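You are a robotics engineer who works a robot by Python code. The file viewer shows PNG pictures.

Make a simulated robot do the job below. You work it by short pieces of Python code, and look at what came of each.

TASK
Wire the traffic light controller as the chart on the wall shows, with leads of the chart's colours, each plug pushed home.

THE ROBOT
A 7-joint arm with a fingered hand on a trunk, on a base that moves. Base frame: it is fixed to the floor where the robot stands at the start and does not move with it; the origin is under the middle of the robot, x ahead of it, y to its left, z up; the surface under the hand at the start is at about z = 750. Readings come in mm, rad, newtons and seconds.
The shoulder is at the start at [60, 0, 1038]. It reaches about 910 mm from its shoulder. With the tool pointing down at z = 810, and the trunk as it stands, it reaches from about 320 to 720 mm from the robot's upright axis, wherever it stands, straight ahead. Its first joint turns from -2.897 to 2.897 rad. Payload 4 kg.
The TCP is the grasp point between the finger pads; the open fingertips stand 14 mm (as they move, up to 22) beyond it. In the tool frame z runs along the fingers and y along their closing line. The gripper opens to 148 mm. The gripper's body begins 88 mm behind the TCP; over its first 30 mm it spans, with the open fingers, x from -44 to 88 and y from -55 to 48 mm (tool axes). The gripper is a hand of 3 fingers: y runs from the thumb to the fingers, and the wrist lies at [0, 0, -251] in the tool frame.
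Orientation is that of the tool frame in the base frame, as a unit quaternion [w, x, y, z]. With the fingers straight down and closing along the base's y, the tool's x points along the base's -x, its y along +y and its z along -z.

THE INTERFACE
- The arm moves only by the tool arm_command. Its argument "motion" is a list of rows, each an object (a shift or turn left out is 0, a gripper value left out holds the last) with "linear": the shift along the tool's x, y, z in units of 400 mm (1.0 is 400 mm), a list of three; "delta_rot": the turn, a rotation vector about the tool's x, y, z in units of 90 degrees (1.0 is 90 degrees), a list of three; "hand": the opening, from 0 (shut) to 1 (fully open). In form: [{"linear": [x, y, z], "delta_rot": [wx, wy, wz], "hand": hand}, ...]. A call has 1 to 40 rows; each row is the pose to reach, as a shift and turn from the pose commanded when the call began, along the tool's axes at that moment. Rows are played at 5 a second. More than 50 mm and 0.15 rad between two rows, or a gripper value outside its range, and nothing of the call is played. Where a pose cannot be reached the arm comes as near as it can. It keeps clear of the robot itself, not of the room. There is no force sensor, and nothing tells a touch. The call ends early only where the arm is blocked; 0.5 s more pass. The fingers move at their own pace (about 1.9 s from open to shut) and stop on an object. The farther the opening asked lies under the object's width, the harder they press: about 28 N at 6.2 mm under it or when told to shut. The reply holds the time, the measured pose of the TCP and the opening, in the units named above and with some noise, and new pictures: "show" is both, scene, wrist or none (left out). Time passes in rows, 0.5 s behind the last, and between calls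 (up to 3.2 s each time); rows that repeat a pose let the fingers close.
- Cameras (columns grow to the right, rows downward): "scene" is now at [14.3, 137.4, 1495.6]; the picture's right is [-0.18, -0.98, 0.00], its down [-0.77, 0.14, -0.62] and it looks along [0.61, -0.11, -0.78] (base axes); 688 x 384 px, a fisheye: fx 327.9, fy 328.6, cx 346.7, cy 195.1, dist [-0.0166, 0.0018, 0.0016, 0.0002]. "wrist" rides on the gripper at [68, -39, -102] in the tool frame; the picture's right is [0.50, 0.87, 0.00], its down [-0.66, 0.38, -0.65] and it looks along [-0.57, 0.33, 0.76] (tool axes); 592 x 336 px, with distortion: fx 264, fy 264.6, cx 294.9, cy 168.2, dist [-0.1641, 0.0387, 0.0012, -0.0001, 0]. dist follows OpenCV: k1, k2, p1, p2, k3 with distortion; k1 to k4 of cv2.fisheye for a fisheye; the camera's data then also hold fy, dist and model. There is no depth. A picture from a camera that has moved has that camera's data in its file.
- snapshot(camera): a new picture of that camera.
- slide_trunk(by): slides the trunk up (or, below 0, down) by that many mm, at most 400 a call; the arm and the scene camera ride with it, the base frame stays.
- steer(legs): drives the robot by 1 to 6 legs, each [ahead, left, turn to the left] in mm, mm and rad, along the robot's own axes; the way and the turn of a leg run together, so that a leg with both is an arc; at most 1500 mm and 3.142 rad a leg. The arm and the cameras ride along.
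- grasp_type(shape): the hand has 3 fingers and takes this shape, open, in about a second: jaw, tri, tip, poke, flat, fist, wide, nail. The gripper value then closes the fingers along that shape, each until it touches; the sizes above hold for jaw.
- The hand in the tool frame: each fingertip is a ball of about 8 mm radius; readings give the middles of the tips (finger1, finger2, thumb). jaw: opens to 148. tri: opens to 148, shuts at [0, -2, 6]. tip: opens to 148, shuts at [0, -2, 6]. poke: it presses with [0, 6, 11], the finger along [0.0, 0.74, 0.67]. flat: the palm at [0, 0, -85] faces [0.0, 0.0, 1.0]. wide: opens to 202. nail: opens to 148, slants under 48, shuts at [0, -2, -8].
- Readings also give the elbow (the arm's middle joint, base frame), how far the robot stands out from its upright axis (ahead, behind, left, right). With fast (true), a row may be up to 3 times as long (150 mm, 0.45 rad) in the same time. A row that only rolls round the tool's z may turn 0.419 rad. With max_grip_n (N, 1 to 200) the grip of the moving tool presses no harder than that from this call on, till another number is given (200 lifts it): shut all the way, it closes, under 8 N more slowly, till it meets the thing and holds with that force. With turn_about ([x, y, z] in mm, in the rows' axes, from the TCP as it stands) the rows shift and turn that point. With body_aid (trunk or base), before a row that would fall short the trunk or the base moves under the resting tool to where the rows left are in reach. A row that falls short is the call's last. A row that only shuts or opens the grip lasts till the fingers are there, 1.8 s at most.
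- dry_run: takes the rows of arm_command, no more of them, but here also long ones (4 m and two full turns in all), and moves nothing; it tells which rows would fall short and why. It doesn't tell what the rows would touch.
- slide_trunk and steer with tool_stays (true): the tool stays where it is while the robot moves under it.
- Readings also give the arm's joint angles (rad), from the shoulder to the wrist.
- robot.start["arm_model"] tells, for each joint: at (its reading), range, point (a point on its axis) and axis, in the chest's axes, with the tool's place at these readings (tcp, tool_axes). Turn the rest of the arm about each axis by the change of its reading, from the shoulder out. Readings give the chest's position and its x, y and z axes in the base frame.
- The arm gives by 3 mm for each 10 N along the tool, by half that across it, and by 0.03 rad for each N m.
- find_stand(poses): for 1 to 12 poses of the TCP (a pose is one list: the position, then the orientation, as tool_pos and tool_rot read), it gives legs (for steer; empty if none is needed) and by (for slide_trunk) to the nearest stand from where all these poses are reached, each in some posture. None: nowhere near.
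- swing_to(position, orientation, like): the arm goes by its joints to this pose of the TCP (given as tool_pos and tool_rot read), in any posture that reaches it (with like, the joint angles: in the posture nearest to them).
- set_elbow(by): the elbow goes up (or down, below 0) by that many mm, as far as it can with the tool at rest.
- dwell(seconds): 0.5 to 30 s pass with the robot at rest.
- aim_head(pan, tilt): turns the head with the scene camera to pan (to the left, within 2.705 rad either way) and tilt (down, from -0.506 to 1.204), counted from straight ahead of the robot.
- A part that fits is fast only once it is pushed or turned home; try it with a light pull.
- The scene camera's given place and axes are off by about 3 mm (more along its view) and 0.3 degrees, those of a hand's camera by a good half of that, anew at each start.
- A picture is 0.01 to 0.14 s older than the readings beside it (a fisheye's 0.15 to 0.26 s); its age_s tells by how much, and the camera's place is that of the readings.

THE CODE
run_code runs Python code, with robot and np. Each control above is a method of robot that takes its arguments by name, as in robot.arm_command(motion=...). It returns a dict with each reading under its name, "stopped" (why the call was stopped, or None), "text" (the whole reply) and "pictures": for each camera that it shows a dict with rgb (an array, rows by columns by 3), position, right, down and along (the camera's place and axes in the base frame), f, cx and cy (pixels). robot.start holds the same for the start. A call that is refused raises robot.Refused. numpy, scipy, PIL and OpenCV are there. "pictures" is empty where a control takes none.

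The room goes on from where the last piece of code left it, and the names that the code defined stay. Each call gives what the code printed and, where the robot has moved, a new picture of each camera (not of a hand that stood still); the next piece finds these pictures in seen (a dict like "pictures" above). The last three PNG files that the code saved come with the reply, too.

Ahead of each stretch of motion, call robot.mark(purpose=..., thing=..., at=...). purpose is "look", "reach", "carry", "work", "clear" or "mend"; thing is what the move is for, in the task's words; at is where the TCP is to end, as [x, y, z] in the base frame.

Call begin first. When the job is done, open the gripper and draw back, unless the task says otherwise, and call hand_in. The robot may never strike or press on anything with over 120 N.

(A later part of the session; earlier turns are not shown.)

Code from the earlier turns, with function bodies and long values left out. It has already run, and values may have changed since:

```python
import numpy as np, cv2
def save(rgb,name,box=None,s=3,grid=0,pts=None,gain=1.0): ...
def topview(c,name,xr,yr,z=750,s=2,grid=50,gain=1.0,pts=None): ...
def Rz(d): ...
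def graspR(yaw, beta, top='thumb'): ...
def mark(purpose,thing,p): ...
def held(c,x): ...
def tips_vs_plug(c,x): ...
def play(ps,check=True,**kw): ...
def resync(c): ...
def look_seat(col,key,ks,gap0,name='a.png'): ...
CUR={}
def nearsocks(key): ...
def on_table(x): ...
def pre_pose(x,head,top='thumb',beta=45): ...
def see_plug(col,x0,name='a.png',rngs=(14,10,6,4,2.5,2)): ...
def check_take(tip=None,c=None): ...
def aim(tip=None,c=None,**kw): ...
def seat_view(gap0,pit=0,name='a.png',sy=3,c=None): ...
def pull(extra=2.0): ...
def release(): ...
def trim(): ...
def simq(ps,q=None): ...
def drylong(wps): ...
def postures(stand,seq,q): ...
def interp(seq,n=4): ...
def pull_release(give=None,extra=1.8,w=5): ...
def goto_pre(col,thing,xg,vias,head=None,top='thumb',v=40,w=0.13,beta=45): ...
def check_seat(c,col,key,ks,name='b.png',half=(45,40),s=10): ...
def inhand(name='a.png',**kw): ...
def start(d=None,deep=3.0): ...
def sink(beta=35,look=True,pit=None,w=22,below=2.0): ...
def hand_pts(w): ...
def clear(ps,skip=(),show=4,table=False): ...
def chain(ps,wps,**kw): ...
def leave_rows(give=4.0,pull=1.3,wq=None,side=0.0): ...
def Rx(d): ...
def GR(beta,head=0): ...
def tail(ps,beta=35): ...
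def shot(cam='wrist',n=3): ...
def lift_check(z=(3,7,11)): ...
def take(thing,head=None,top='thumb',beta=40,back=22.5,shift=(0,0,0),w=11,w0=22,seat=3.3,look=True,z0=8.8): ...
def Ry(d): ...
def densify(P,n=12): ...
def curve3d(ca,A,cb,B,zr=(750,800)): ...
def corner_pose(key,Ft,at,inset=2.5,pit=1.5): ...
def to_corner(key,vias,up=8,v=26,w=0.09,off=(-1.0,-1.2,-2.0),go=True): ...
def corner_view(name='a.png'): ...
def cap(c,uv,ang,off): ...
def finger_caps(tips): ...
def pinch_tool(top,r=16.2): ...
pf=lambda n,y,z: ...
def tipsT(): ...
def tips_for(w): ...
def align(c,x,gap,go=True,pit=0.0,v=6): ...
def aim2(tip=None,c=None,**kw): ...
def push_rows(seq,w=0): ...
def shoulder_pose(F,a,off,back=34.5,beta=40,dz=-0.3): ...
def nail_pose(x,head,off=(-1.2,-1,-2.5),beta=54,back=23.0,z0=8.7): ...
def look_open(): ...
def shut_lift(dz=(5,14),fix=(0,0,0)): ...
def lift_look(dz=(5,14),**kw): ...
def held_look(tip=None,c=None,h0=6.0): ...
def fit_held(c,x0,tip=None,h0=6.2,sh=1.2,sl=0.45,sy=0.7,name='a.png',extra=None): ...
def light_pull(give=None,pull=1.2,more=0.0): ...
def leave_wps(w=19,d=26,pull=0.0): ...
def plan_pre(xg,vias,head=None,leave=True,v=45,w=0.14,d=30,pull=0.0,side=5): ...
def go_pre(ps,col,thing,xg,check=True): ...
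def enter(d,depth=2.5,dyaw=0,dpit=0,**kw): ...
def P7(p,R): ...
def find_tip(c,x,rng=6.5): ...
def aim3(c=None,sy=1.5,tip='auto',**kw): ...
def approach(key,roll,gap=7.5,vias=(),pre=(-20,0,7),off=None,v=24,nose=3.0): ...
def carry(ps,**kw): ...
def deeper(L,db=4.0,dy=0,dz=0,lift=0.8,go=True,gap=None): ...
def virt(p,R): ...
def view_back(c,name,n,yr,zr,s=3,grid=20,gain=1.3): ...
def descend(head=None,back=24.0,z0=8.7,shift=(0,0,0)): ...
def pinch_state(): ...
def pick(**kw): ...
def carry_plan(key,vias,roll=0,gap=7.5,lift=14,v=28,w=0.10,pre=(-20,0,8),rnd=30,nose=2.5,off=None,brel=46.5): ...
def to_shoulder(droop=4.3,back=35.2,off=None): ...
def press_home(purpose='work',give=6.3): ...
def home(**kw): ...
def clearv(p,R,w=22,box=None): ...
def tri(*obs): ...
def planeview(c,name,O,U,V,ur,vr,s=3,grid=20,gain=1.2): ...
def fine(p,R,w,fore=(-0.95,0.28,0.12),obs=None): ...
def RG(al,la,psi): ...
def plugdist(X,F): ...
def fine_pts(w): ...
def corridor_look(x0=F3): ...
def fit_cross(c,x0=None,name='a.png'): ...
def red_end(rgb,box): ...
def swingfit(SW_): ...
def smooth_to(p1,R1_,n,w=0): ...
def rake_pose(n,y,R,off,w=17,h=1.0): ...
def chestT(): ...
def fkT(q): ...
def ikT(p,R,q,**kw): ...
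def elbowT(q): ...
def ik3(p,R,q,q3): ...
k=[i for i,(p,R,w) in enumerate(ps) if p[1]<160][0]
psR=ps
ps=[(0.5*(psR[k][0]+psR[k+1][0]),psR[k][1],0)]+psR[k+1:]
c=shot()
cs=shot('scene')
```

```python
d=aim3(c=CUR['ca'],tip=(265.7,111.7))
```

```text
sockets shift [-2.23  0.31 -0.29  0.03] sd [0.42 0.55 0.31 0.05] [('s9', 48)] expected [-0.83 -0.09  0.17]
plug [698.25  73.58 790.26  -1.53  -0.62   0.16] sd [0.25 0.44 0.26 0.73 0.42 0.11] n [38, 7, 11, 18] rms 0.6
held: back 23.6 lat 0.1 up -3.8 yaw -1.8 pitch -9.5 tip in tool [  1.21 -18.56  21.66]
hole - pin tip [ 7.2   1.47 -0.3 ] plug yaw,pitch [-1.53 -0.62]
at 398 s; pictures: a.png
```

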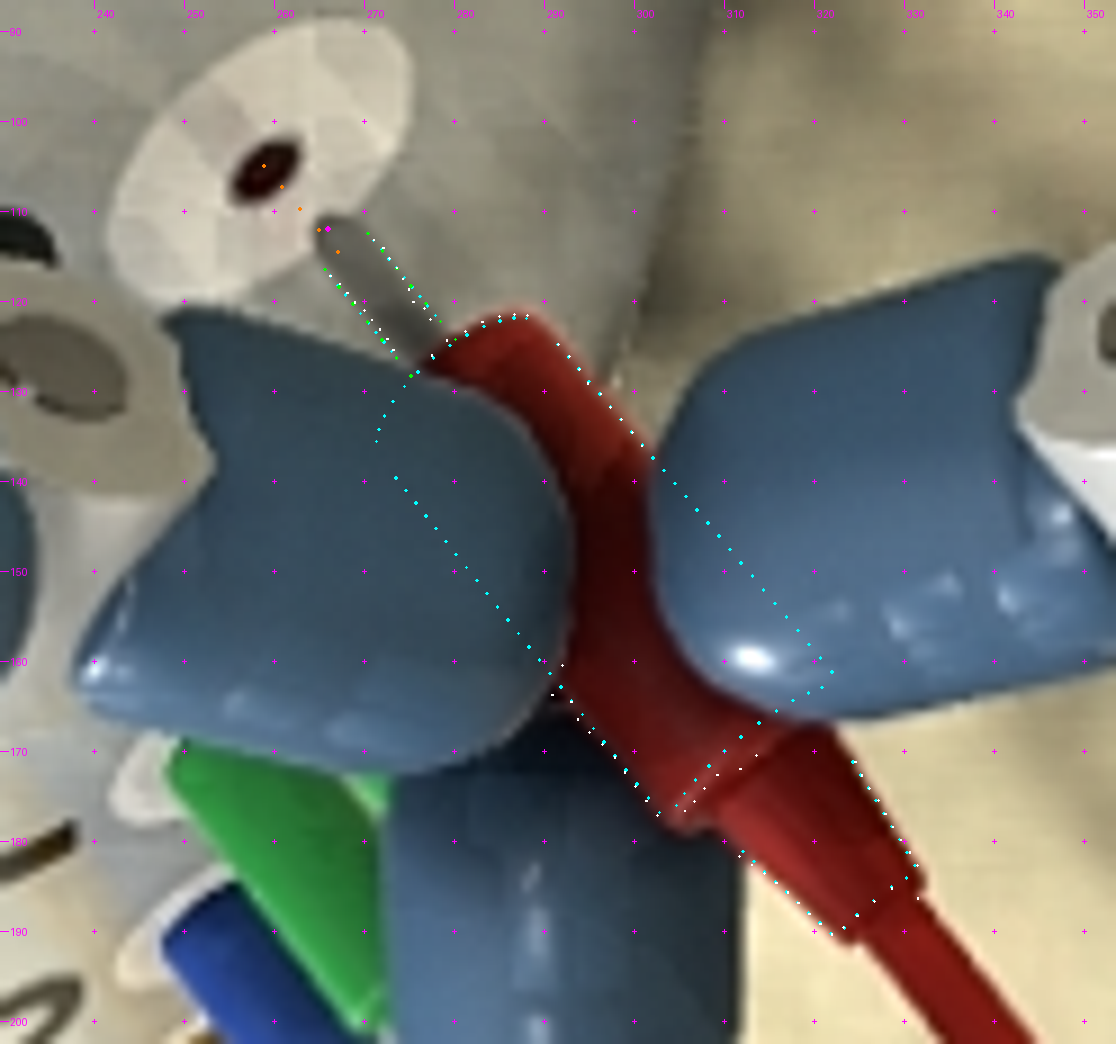

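```python
d=enter(d,depth=2.4,dyaw=1.5,dpit=1.5,sy=2)
```

```text
clear: [(9.7, 's8', 'f2.0', 0), (10.5, 'CTL', 'th.1', 0)]
t=398.8 rows=4 p=[692.56  72.99 790.4 ] err=[-1.62 -1.63 -0.98] rot=[-0.04 -0.1  -0.06] w=8.0 tips=[[11.7, 6.5, -8.6], [-11.0, 4.8, -7.6], [0.3, -11.4, -8.9]] q=[0.754, 1.316, 0.077, 1.267, -1.665, -0.756, -1.812]
cam pose - cmd [-1.35 -0.02 -0.55] [0.02 0.02 0.02]
sockets shift [-1.48  0.98 -0.68  0.02] sd [0.43 0.61 0.37 0.05] [('s9', 33)] expected [0.13 0.8  0.22]
plug [707.14  74.87 789.44  -1.43   2.03   0.14] sd [0.25 0.55 0.31 1.23 0.7  0.11] n [40, 7, 10, 18] rms 0.57
held: back 23.9 lat 0.3 up -3.8 yaw -2.4 pitch -8.1 tip in tool [  1.47 -18.86  21.07]
hole - pin tip [-0.93  0.84 -0.52] plug yaw,pitch [-1.43  2.03]
at 399 s; pictures: scene, wrist, a.png
```

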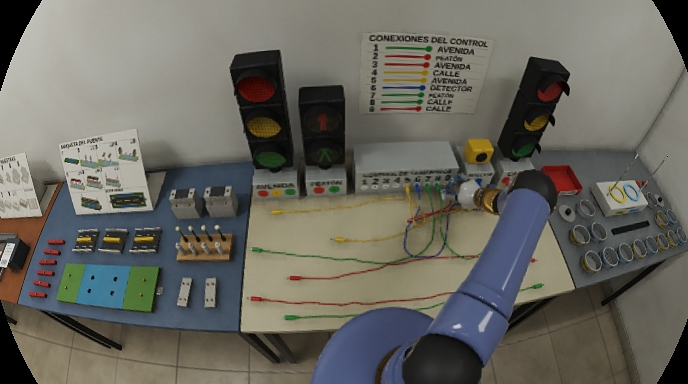

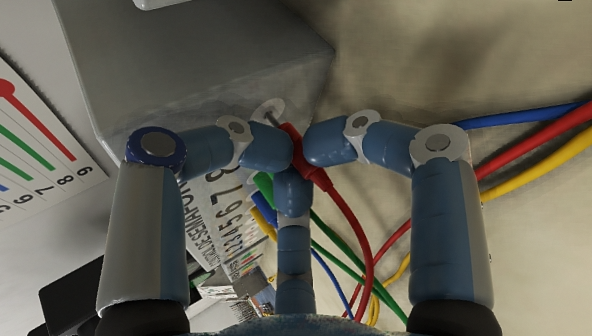

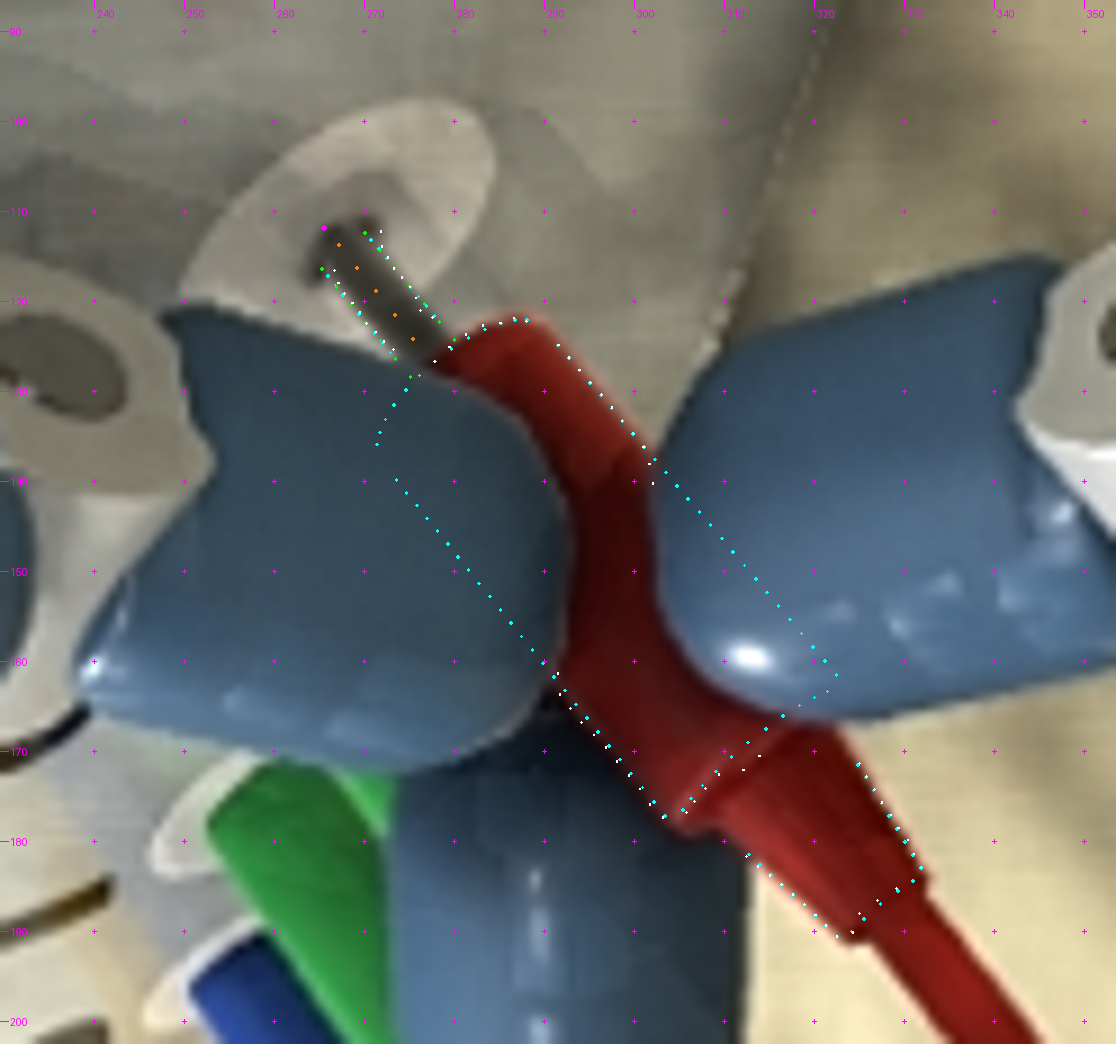

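```python
x=deeper(7.5,8,0.2,-0.1)
```

```text
clear: [(4.9, 's8', 'f2.1', 0), (8.6, 'CTL', 'th.1', 0), (31.3, 's7', 'f2.1', 0)]
t=399.9 rows=3 p=[700.05  74.34 793.5 ] err=[-1.25  0.12  0.25] rot=[-0.29  0.07 -0.24] w=7.9 tips=[[11.7, 4.8, -7.8], [-12.2, 3.9, -7.8], [0.2, -8.0, -10.5]] q=[0.822, 1.342, 0.178, 1.328, -1.475, -0.735, -2.075]
cam pose - cmd [-2.11  0.6  -0.24] [-0.19  0.01 -0.  ]
sockets shift [-1.87  1.61 -0.95  0.02] sd [0.52 0.63 0.38 0.05] [('s9', 28)] expected [-0.43  0.24 -0.25]
plug [713.79  76.23 789.76  -1.52  -1.08   0.2 ] sd [0.48 0.55 0.3  1.34 0.7  0.12] n [30, 10, 11, 8] rms 0.59
pin depth 7.98 yaw -1.5 pitch -1.1
  tip behind front 23.0 offset [ -0.38 -13.04  -2.02] dist 13.2
  tip behind front 24.0 offset [0.39 7.99 9.3 ] dist 12.3
  tip behind front 18.6 offset [ 0.06 -7.84 14.02] dist 16.1
at 400 s; pictures: scene, wrist, a.png
```

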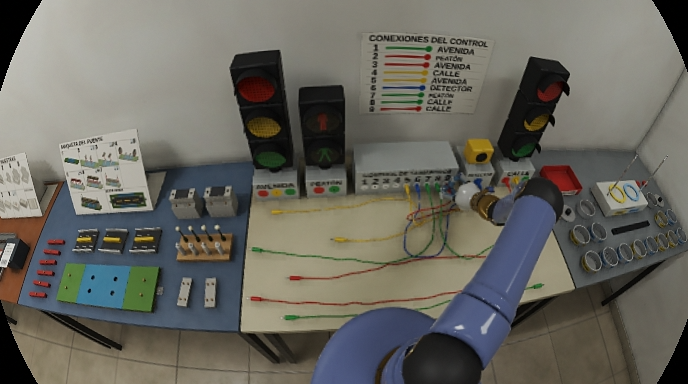

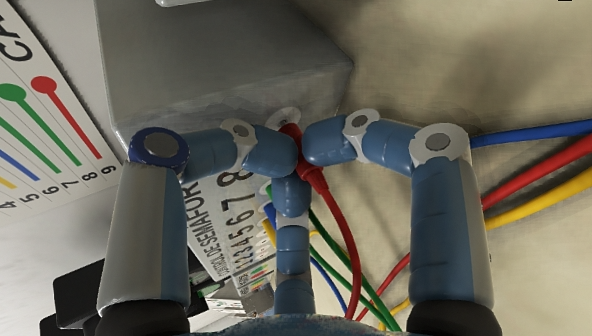

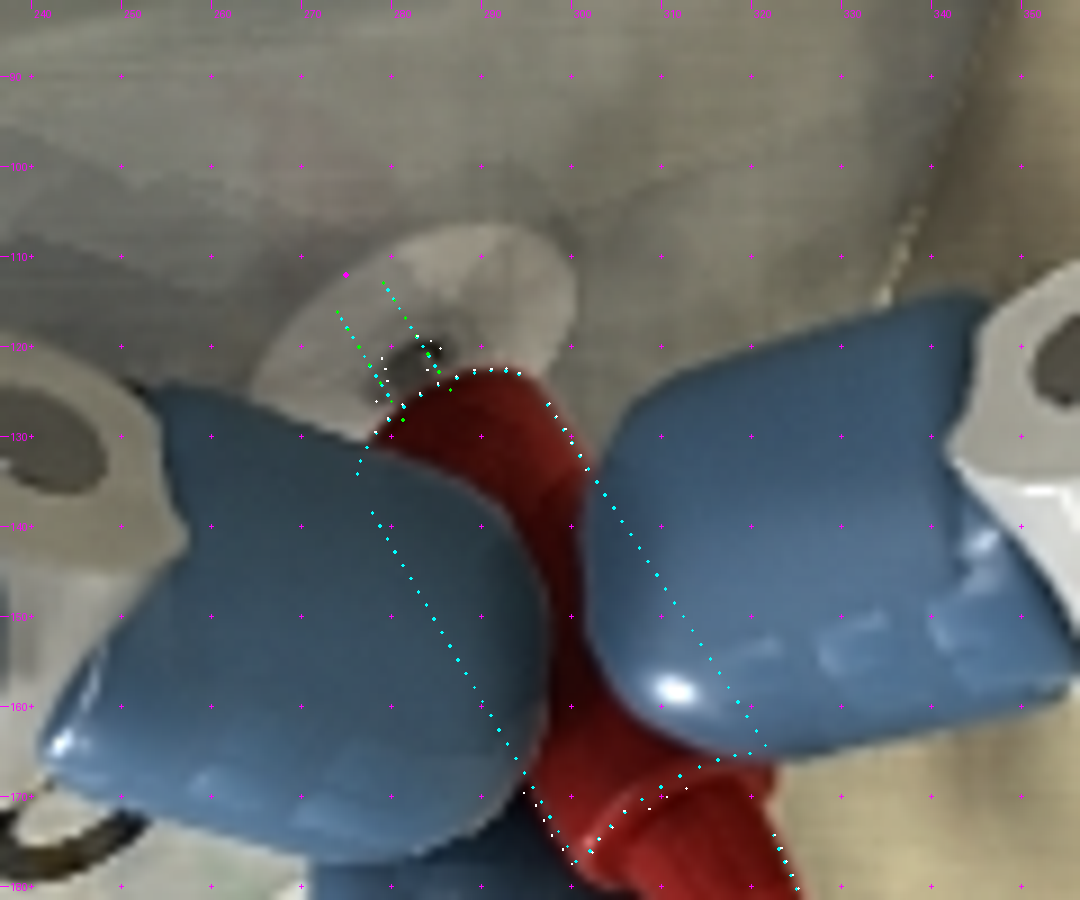

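```python
home()
```

```text
clear: [(5.6, 's8', 'f2.0', 0), (7.0, 'CTL', 'th.1', 0), (29.8, 's7', 'f2.1', 2)]
t=401.2 rows=3 p=[691.79  75.37 786.4 ] err=[ 1.16 -0.53 -0.17] rot=[ 0.06 -0.15  0.07] w=15.8 tips=[[14.6, 7.7, -8.2], [-14.5, 6.7, -7.6], [-0.6, -15.1, -9.3]] q=[0.792, 1.318, 0.134, 1.335, -1.545, -0.712, -1.957]
cam pose - cmd [0.8 0.4 0.4] [ 0.15 -0.25  0.2 ]
sockets shift [-0.45  1.85 -0.31 -0.02] sd [0.67 0.75 0.44 0.06] [('s9', 39)] expected [-0.18  0.46  0.29]
plug [714.5   76.57 789.6   -3.12   3.12   0.12] sd [0.48 0.53 0.27 1.36 0.73 0.12] n [49, 8, 16, 9] rms 0.54
pin depth 7.26 yaw -3.1 pitch 3.1
  tip behind front 33.9 offset [ -0.37 -14.86  -8.04] dist 16.9
  tip behind front 33.6 offset [ 0.29 10.88  5.56] dist 12.2
  tip behind front 19.3 offset [-1.26 -8.79 14.33] dist 16.9
shoulder ok True 34.7 [-0.   -1.74 -1.68]
back 34.7 off [-0.   -1.74 -1.68] gap 6.7 push [13.73 -1.72  0.34]
t=403.7 rows=7 p=[699.16  75.62 789.1 ] err=[-5.12 -0.53  0.95] rot=[ 0.04  0.16 -0.11] w=10.0 tips=[[10.0, 9.5, -7.6], [-9.9, 7.1, -9.4], [-0.6, -11.2, -10.3]] q=[0.771, 1.323, 0.122, 1.299, -1.567, -0.709, -1.901]
cam pose - cmd [-5.87  0.37  0.66] [0.25 0.25 0.1 ]
sockets shift [-1.59  2.13 -0.86  0.01] sd [0.56 0.7  0.45 0.06] [('s9', 22)] expected [-0.37  0.45 -0.15]
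plug [719.82  76.41 789.14  -0.56   2.75   0.1 ] sd [0.39 0.48 0.28 1.06 0.62 0.16] n [34, 11, 10, 0] rms 0.44
pin depth 13.73 yaw -0.6 pitch 2.8
  tip behind front 33.6 offset [ 0.18 -8.03 -5.37] dist 9.7
  tip behind front 33.0 offset [-0.22  8.29  6.37] dist 10.5
  tip behind front 21.3 offset [-0.76 -6.53 14.48] dist 15.9
give -5.5
t=404.5 rows=2 p=[698.85  75.29 789.5 ] err=[ 0.67 -0.51  0.66] rot=[ 0.11  0.04 -0.04] w=9.9 tips=[[9.8, 6.7, -8.0], [-10.4, 6.3, -8.0], [-0.6, -11.2, -10.3]] q=[0.792, 1.316, 0.152, 1.318, -1.574, -0.691, -1.922]
cam pose - cmd [0.71 0.73 0.6 ] [ 0.17  0.06 -0.05]
sockets shift [-0.16  0.64 -0.3  -0.  ] sd [0.55 0.67 0.42 0.06] [('s9', 24)] expected [ 0.02  0.62 -0.03]
plug [721.17  75.09 789.76   0.05   0.26  -0.1 ] sd [0.41 0.49 0.28 1.07 0.6  0.16] n [32, 13, 9, 0] rms 0.5
pin depth 13.66 yaw 0.1 pitch 0.3
  tip behind front 32.8 offset [ 0.03 -7.25 -4.64] dist 8.6
  tip behind front 32.4 offset [-0.03 10.58  4.86] dist 11.6
  tip behind front 22.9 offset [-0.06 -4.96 13.57] dist 14.4
at 405 s; pictures: scene, wrist, b.png, a.png
```

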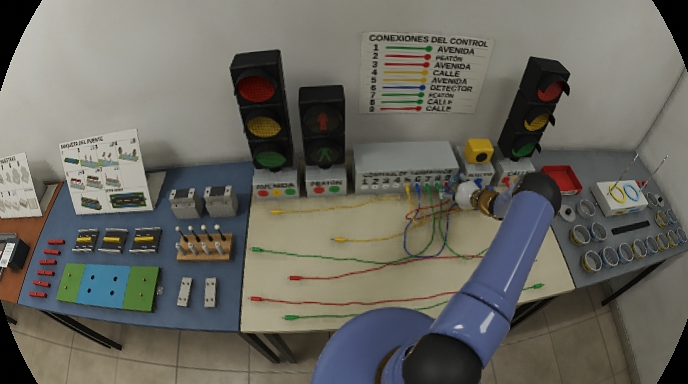

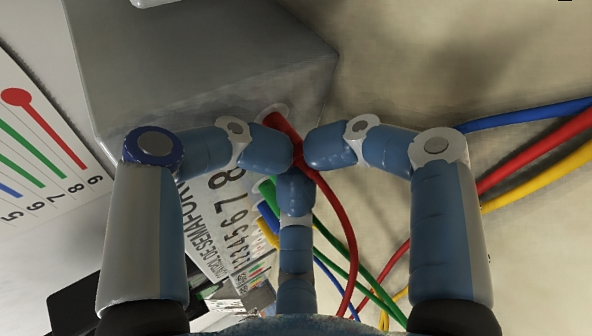

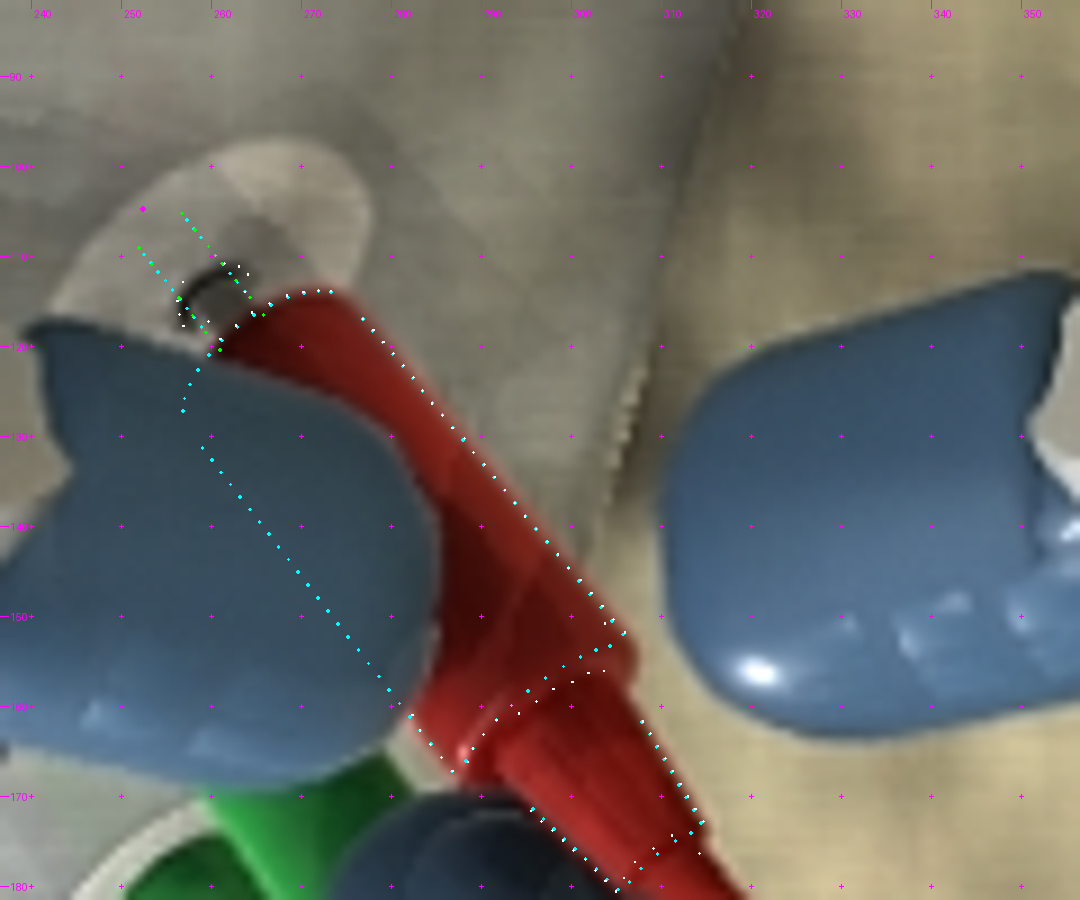

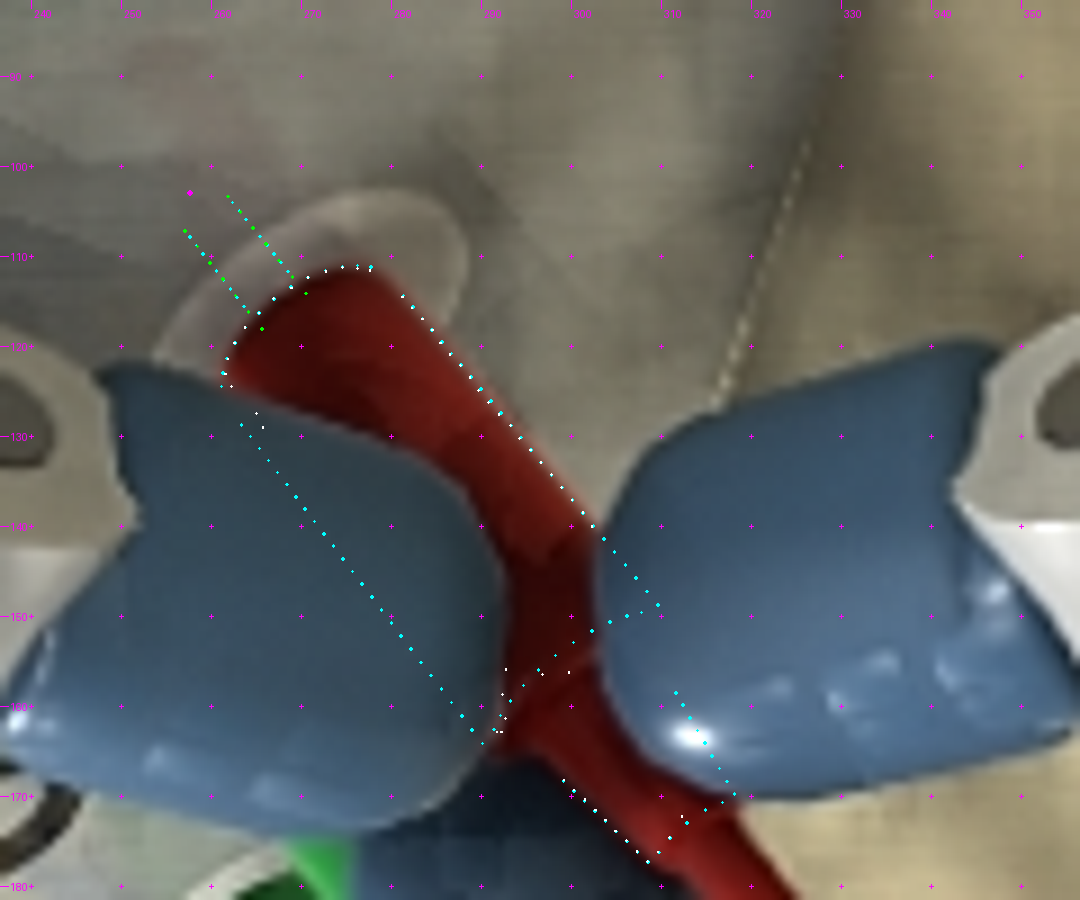

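```python
cs=shot('scene'); topview(cs,'t.png',(280,760),(-320,760),z=754,s=1.4)
xg=np.array([552,463,756.1,88,0.])
ps=plan_pre(xg,[((640,130,850),Rz(8)@Rx(22)@graspR(0,46,'thumb'),0),((570,300,845),Rz(50)@Rx(6)@graspR(0,54,'thumb'),0)],pull=1.3); print(simq(ps)[::2])
```

```text
clear: [(26.9, 'CTL', 'th.1', 0), (29.0, 'table', 'f1.1', 13), (39.0, 's8', 'f2.0', 0), (51.5, 's7', 'f2.0', 0)]
19 rows; every row is in reach
fingertips at the last pose, as now bent (base frame): [[680.0, 209.0, 789.0], [662.0, 217.0, 790.0], [676.0, 224.0, 802.0]]
q range [ 0.13  0.87 -0.03  1.32 -2.09 -0.77 -2.56  0.  ] [ 0.78  1.32  0.13  1.91 -1.52 -0.68 -1.92  0.  ]
[[ 0.78  1.32  0.13  1.32 -1.56 -0.7  -1.93  0.  ]
 [ 0.77  1.3   0.1   1.34 -1.52 -0.73 -1.94  0.  ]
 [ 0.75  1.25  0.05  1.38 -1.52 -0.77 -1.92  0.  ]
 [ 0.68  1.05 -0.    1.63 -1.59 -0.77 -1.99  0.  ]
 [ 0.59  0.97 -0.03  1.76 -1.67 -0.77 -2.13  0.  ]
 [ 0.5   0.92 -0.03  1.84 -1.76 -0.74 -2.27  0.  ]
 [ 0.39  0.87 -0.03  1.91 -1.84 -0.69 -2.37  0.  ]
 [ 0.3   0.93  0.01  1.87 -1.93 -0.68 -2.48  0.  ]
 [ 0.2   1.01  0.04  1.78 -2.04 -0.69 -2.54  0.  ]
 [ 0.13  1.06  0.04  1.73 -2.09 -0.7  -2.56  0.  ]]
at 405 s; pictures: scene, wrist, t.png
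```

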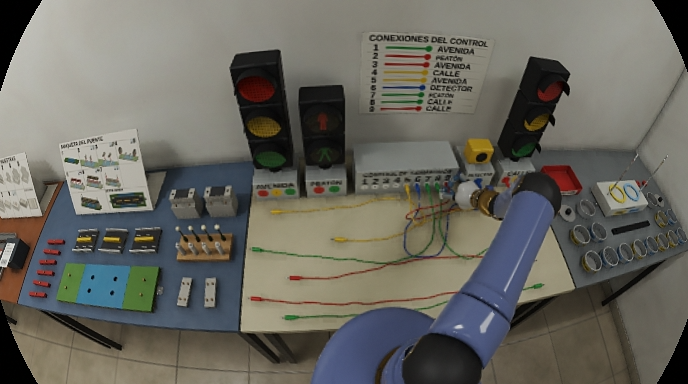

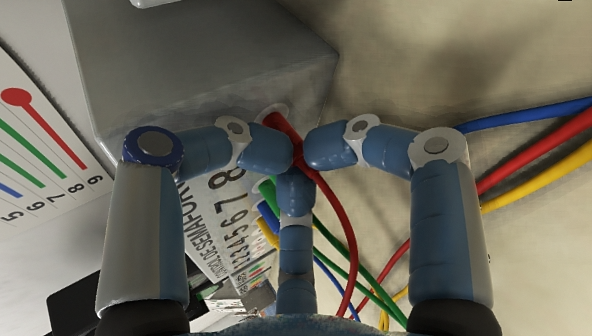

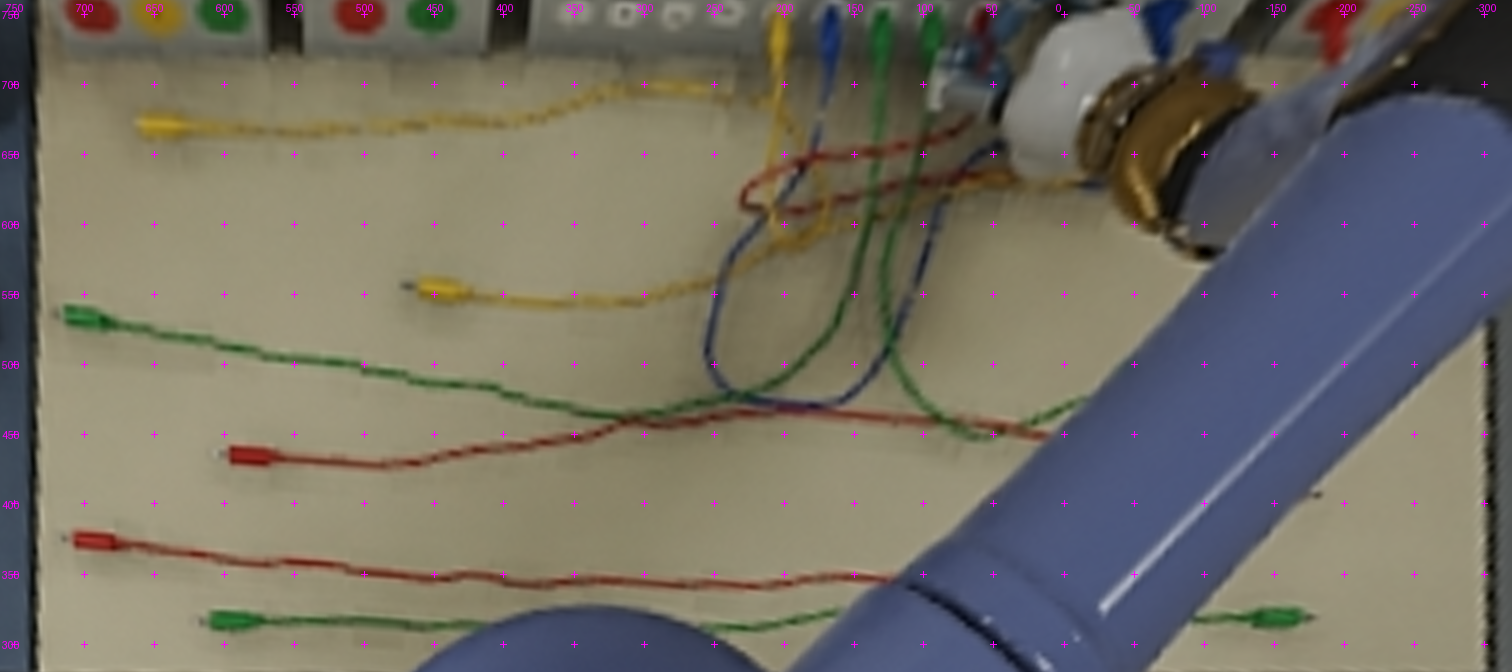

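```python
xg=np.array([555,460,756.1,84,0.])
ps=plan_pre(xg,[((645,125,850),Rz(8)@Rx(22)@graspR(0,46,'thumb'),0),((575,300,845),Rz(50)@Rx(6)@graspR(0,54,'thumb'),0)],pull=1.3)
_=go_pre(ps,'yellow','yellow lead',xg)
```

```text
clear: [(24.4, 'CTL', 'th.1', 0), (29.0, 'table', 'f1.1', 13), (37.1, 's8', 'f2.0', 0), (51.3, 's7', 'f2.0', 0)]
19 rows; every row is in reach
fingertips at the last pose, as now bent (base frame): [[679.0, 205.0, 789.0], [662.0, 214.0, 789.0], [676.0, 221.0, 802.0]]
q range [ 0.15  0.88 -0.04  1.32 -2.03 -0.78 -2.58  0.  ] [ 0.78  1.32  0.13  1.9  -1.52 -0.66 -1.92  0.  ]
t=406.1 rows=5 p=[687.11  68.97 805.  ] err=[ 1.24 -0.78 -2.  ] rot=[ 0.23 -0.07 -0.14] w=21.0 tips=[[17.5, 9.8, -7.7], [-15.8, 9.3, -7.5], [0.1, -18.2, -8.9]] q=[0.81, 1.264, 0.136, 1.368, -1.593, -0.714, -1.913]
cam pose - cmd [ 1.1  -0.59 -1.68] [ 0.28 -0.01  0.02]
sockets shift [-0.71  0.11 -0.71 -0.01] sd [0.44 0.55 0.35 0.05] [('s9', 38)] expected [-0.07  0.09  0.16]
plug [720.92  74.52 789.53  -1.43   1.47  -0.01] sd [0.29 0.29 0.2  0.84 0.58 0.08] n [59, 13, 11, 0] rms 0.38
s9 gap to the face 0.04
t=409.2 rows=14 p=[559.37 437.41 786.8 ] err=[ 0.63  0.06 -0.01] rot=[0.   0.09 0.01] w=21.6 tips=[[17.5, 9.0, -8.3], [-15.8, 9.3, -7.5], [-0.1, -18.7, -8.9]] q=[0.26, 1.061, 0.187, 1.759, -2.182, -0.579, -2.492]
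cam pose - cmd [-0.57 -0.46 -0.44] [0.   0.24 0.04]
plug [553.21 459.28 755.83  82.1   -0.16   0.3 ] sd [0.21 0.2  0.38 0.49 0.68 0.11] n [50, 13, 8, 18] rms 0.51
at 409 s; pictures: scene, wrist, b.png, a.png
```

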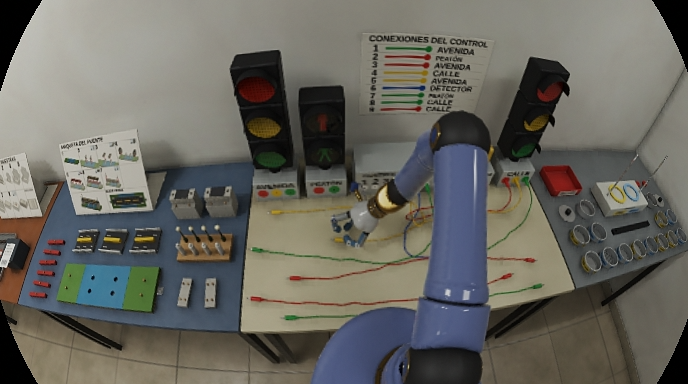

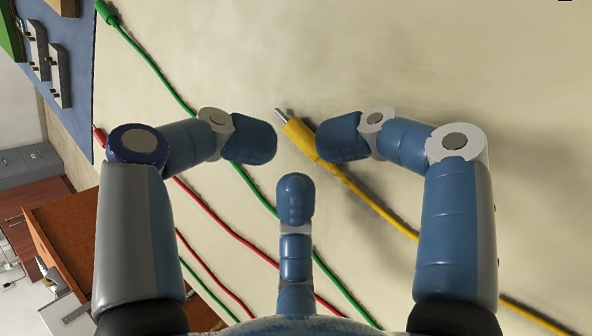

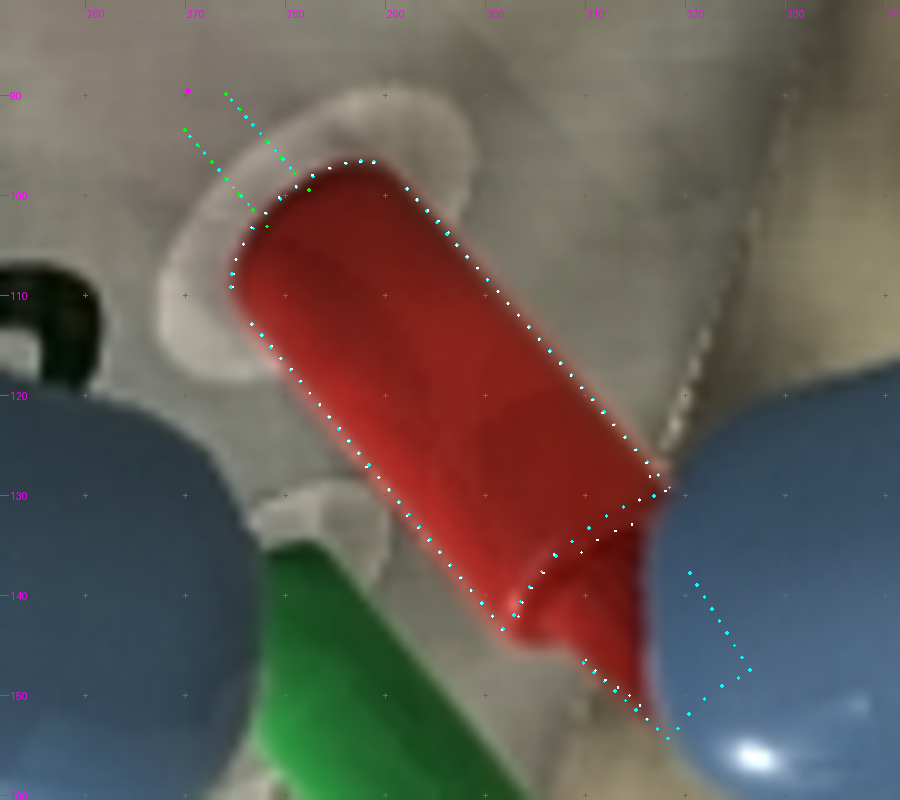

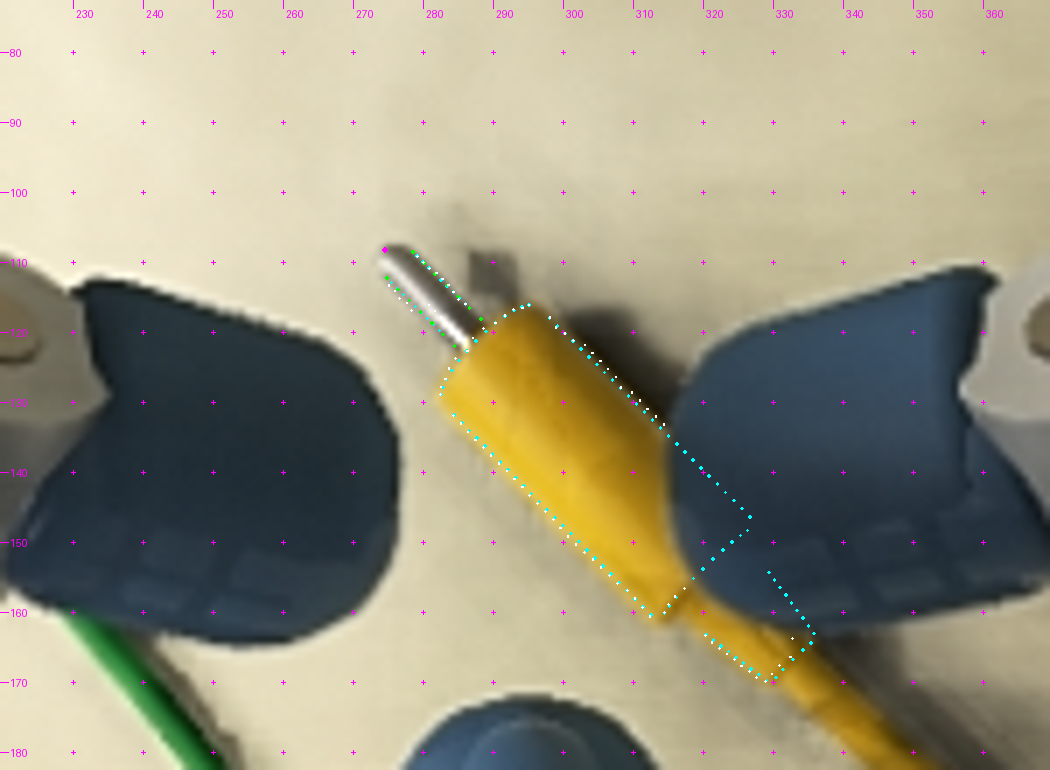

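```python
x=pick(); print(x)
```

```text
clear: [(84.2, 'CTL', 'cam', 0), (88.1, 'PEA', 'cam', 0)]
t=410.6 rows=6 p=[551.55 447.43 759.6 ] err=[-0.72 -1.4   2.27] rot=[-0.11  0.07  0.05] w=22.0 tips=[[17.5, 9.0, -8.3], [-15.8, 9.3, -7.5], [-0.1, -18.7, -8.9]] q=[0.279, 1.131, 0.234, 1.765, -2.121, -0.494, -2.555]
cam pose - cmd [-0.77 -1.95  0.76] [-0.09  0.31  0.15]
plug [553.47 458.22 755.92  81.38   0.03   0.15] sd [0.29 0.2  0.49 0.45 0.67 0.1 ] n [59, 9, 16, 12] rms 0.52
  tip behind front 23.4 offset [17.24 -2.62  3.54] dist 17.8
  tip behind front 23.7 offset [-15.69   2.38   2.89] dist 16.1
  tip behind front 1.6 offset [-0.41  0.05 20.34] dist 20.3
pinch: back 23.5 left -0.8 height 9.0
nominal pinch 23.7 0.1 9.0
t=411.3 rows=1 p=[552.32 447.93 757.1 ] err=[ 0.04 -0.7   0.97] rot=[-0.11  0.07  0.05] w=9.8 tips=[[11.7, 5.6, -7.6], [-13.0, 6.7, -7.3], [0.4, -12.7, -6.6]] q=[0.278, 1.133, 0.234, 1.761, -2.121, -0.492, -2.557]
cam pose - cmd [-0.52 -0.71  1.84] [-0.12  0.31  0.22]
plug [553.71 459.91 756.17  82.18  -0.55   0.17] sd [0.37 0.28 0.64 1.07 1.67 0.13] n [43, 5, 12, 11] rms 0.41
  tip behind front 21.1 offset [11.34 -1.52  4.41] dist 12.3
  tip behind front 21.9 offset [-13.13   1.84   3.64] dist 13.8
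  tip behind front 5.8 offset [ 0.17  0.12 14.52] dist 14.5
t=412.2 rows=2 p=[552.11 449.98 771.9 ] err=[-0.17  1.35  0.57] rot=[-0.01  0.15  0.2 ] w=10.7 tips=[[11.8, 5.0, -8.4], [-11.9, 5.6, -8.2], [-0.5, -11.2, -8.4]] q=[0.272, 1.094, 0.23, 1.784, -2.124, -0.504, -2.536]
cam pose - cmd [ 1.11  0.4  -2.26] [-0.04  0.27  0.14]
plug [555.15 461.65 766.84  81.61  -4.4    0.11] sd [0.31 0.2  0.52 0.55 0.85 0.12] n [39, 5, 12, 15] rms 0.54
held: back 22.3 lat 0.2 up -4.1 yaw -0.6 pitch -4.3 tip in tool [  0.21 -19.68  18.33]
[555.15 461.65 766.84  81.61  -4.4    0.11]
at 412 s; pictures: scene, wrist, b.png, a.png
```

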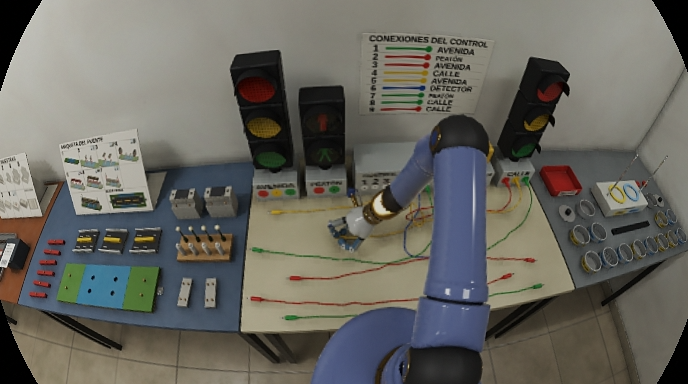

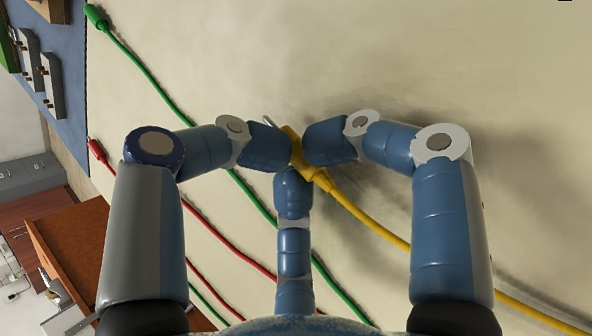

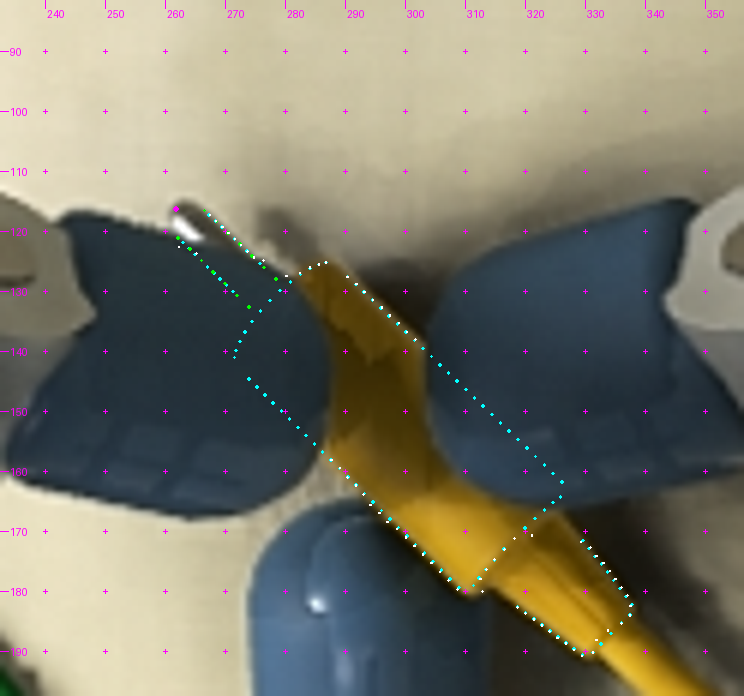

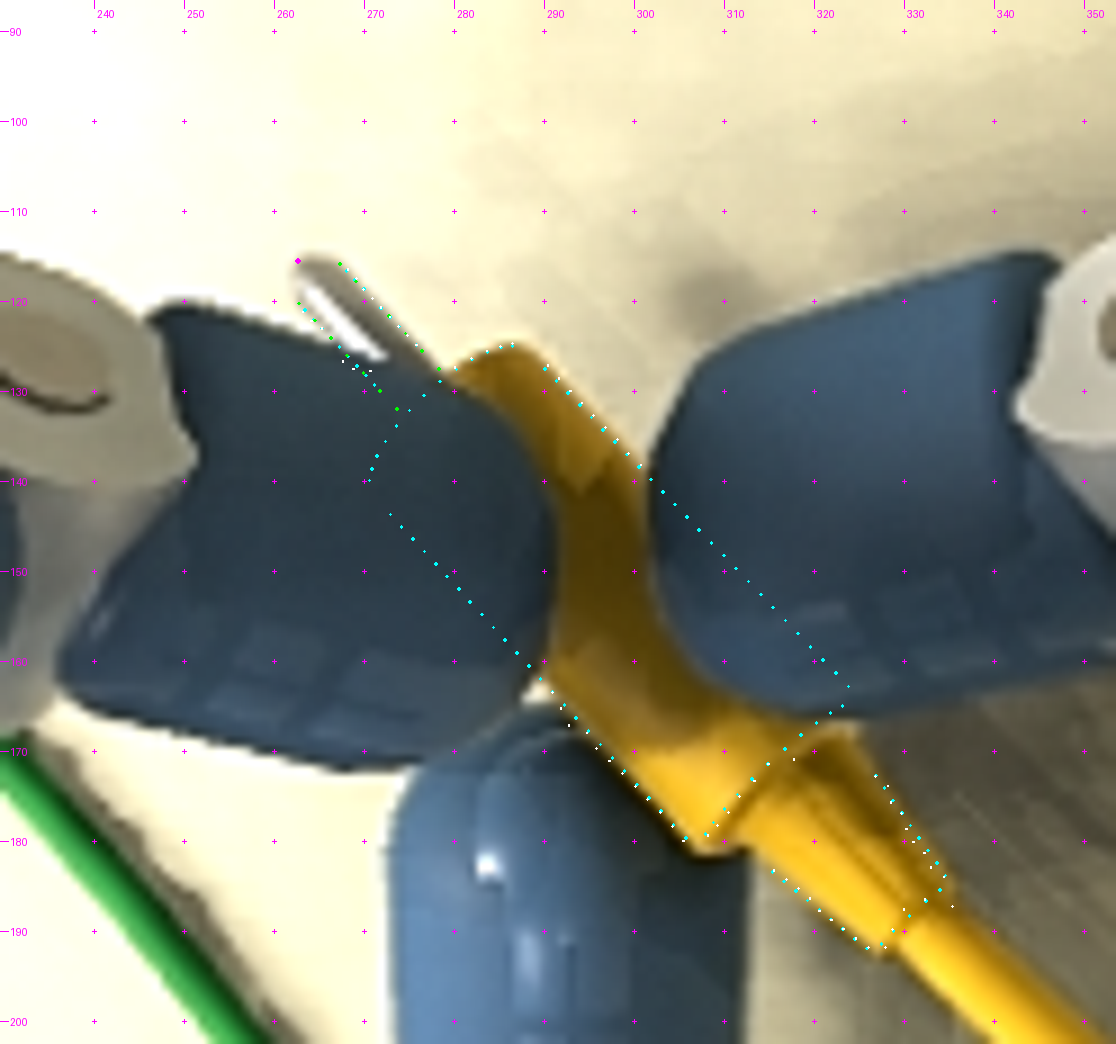

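```python
CUR['ks']=['s4']
ps=carry_plan('s4',[((568,400,800),60,-8,54),((615,305,815),22,-21,49)],roll=-27,v=24,brel=45)
print(len(ps)); print(simq(ps))
```

```text
pI [685.76 249.71 792.71]
clear: [(14.6, 's5', 'f1.0', 18), (18.4, 'table', 'f2.1', 18), (18.5, 'CTL', 'th.1', 18), (38.7, 's6', 'f1.1', 18)]
19 rows; every row is in reach
fingertips at the last pose, as now bent (base frame): [[718.0, -7.0, 800.0], [725.0, 13.0, 789.0], [733.0, 5.0, 805.0]]
q range [ 0.28  1.04  0.23  1.8  -2.8  -0.5  -2.92  0.  ] [ 1.05  1.43  1.    2.17 -1.88  1.1  -1.36  0.  ] end [ 0.6   1.32  0.66  1.86 -2.71  1.04 -1.36  0.  ]
19
[[ 0.28  1.08  0.23  1.8  -2.12 -0.5  -2.54  0.  ]
 [ 0.31  1.05  0.26  1.84 -2.08 -0.46 -2.57  0.  ]
 [ 0.39  1.04  0.34  1.9  -1.99 -0.37 -2.65  0.  ]
 [ 0.54  1.06  0.48  1.96 -1.89 -0.21 -2.78  0.  ]
 [ 0.81  1.22  0.78  2.01 -1.88  0.1  -2.92  0.  ]
 [ 0.95  1.33  0.93  2.05 -2.11  0.3  -2.76  0.  ]
 [ 1.    1.37  0.97  2.09 -2.3   0.4  -2.58  0.  ]
 [ 1.03  1.4   0.99  2.12 -2.43  0.49 -2.43  0.  ]
 [ 1.05  1.42  1.    2.14 -2.54  0.58 -2.31  0.  ]
 [ 1.05  1.43  1.    2.15 -2.62  0.67 -2.19  0.  ]
 [ 1.04  1.43  1.    2.16 -2.69  0.76 -2.08  0.  ]
 [ 1.02  1.43  0.98  2.17 -2.74  0.84 -1.98  0.  ]
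 [ 0.99  1.42  0.96  2.15 -2.77  0.92 -1.87  0.  ]
 [ 0.94  1.41  0.93  2.12 -2.8   0.99 -1.77  0.  ]
 [ 0.88  1.39  0.88  2.08 -2.8   1.04 -1.66  0.  ]
 [ 0.8   1.38  0.83  2.02 -2.79  1.09 -1.56  0.  ]
 [ 0.72  1.36  0.77  1.94 -2.75  1.1  -1.47  0.  ]
 [ 0.65  1.34  0.71  1.88 -2.73  1.08 -1.41  0.  ]
 [ 0.6   1.32  0.66  1.86 -2.71  1.04 -1.36  0.  ]]
at 412 s; pictures: scene, wrist
```

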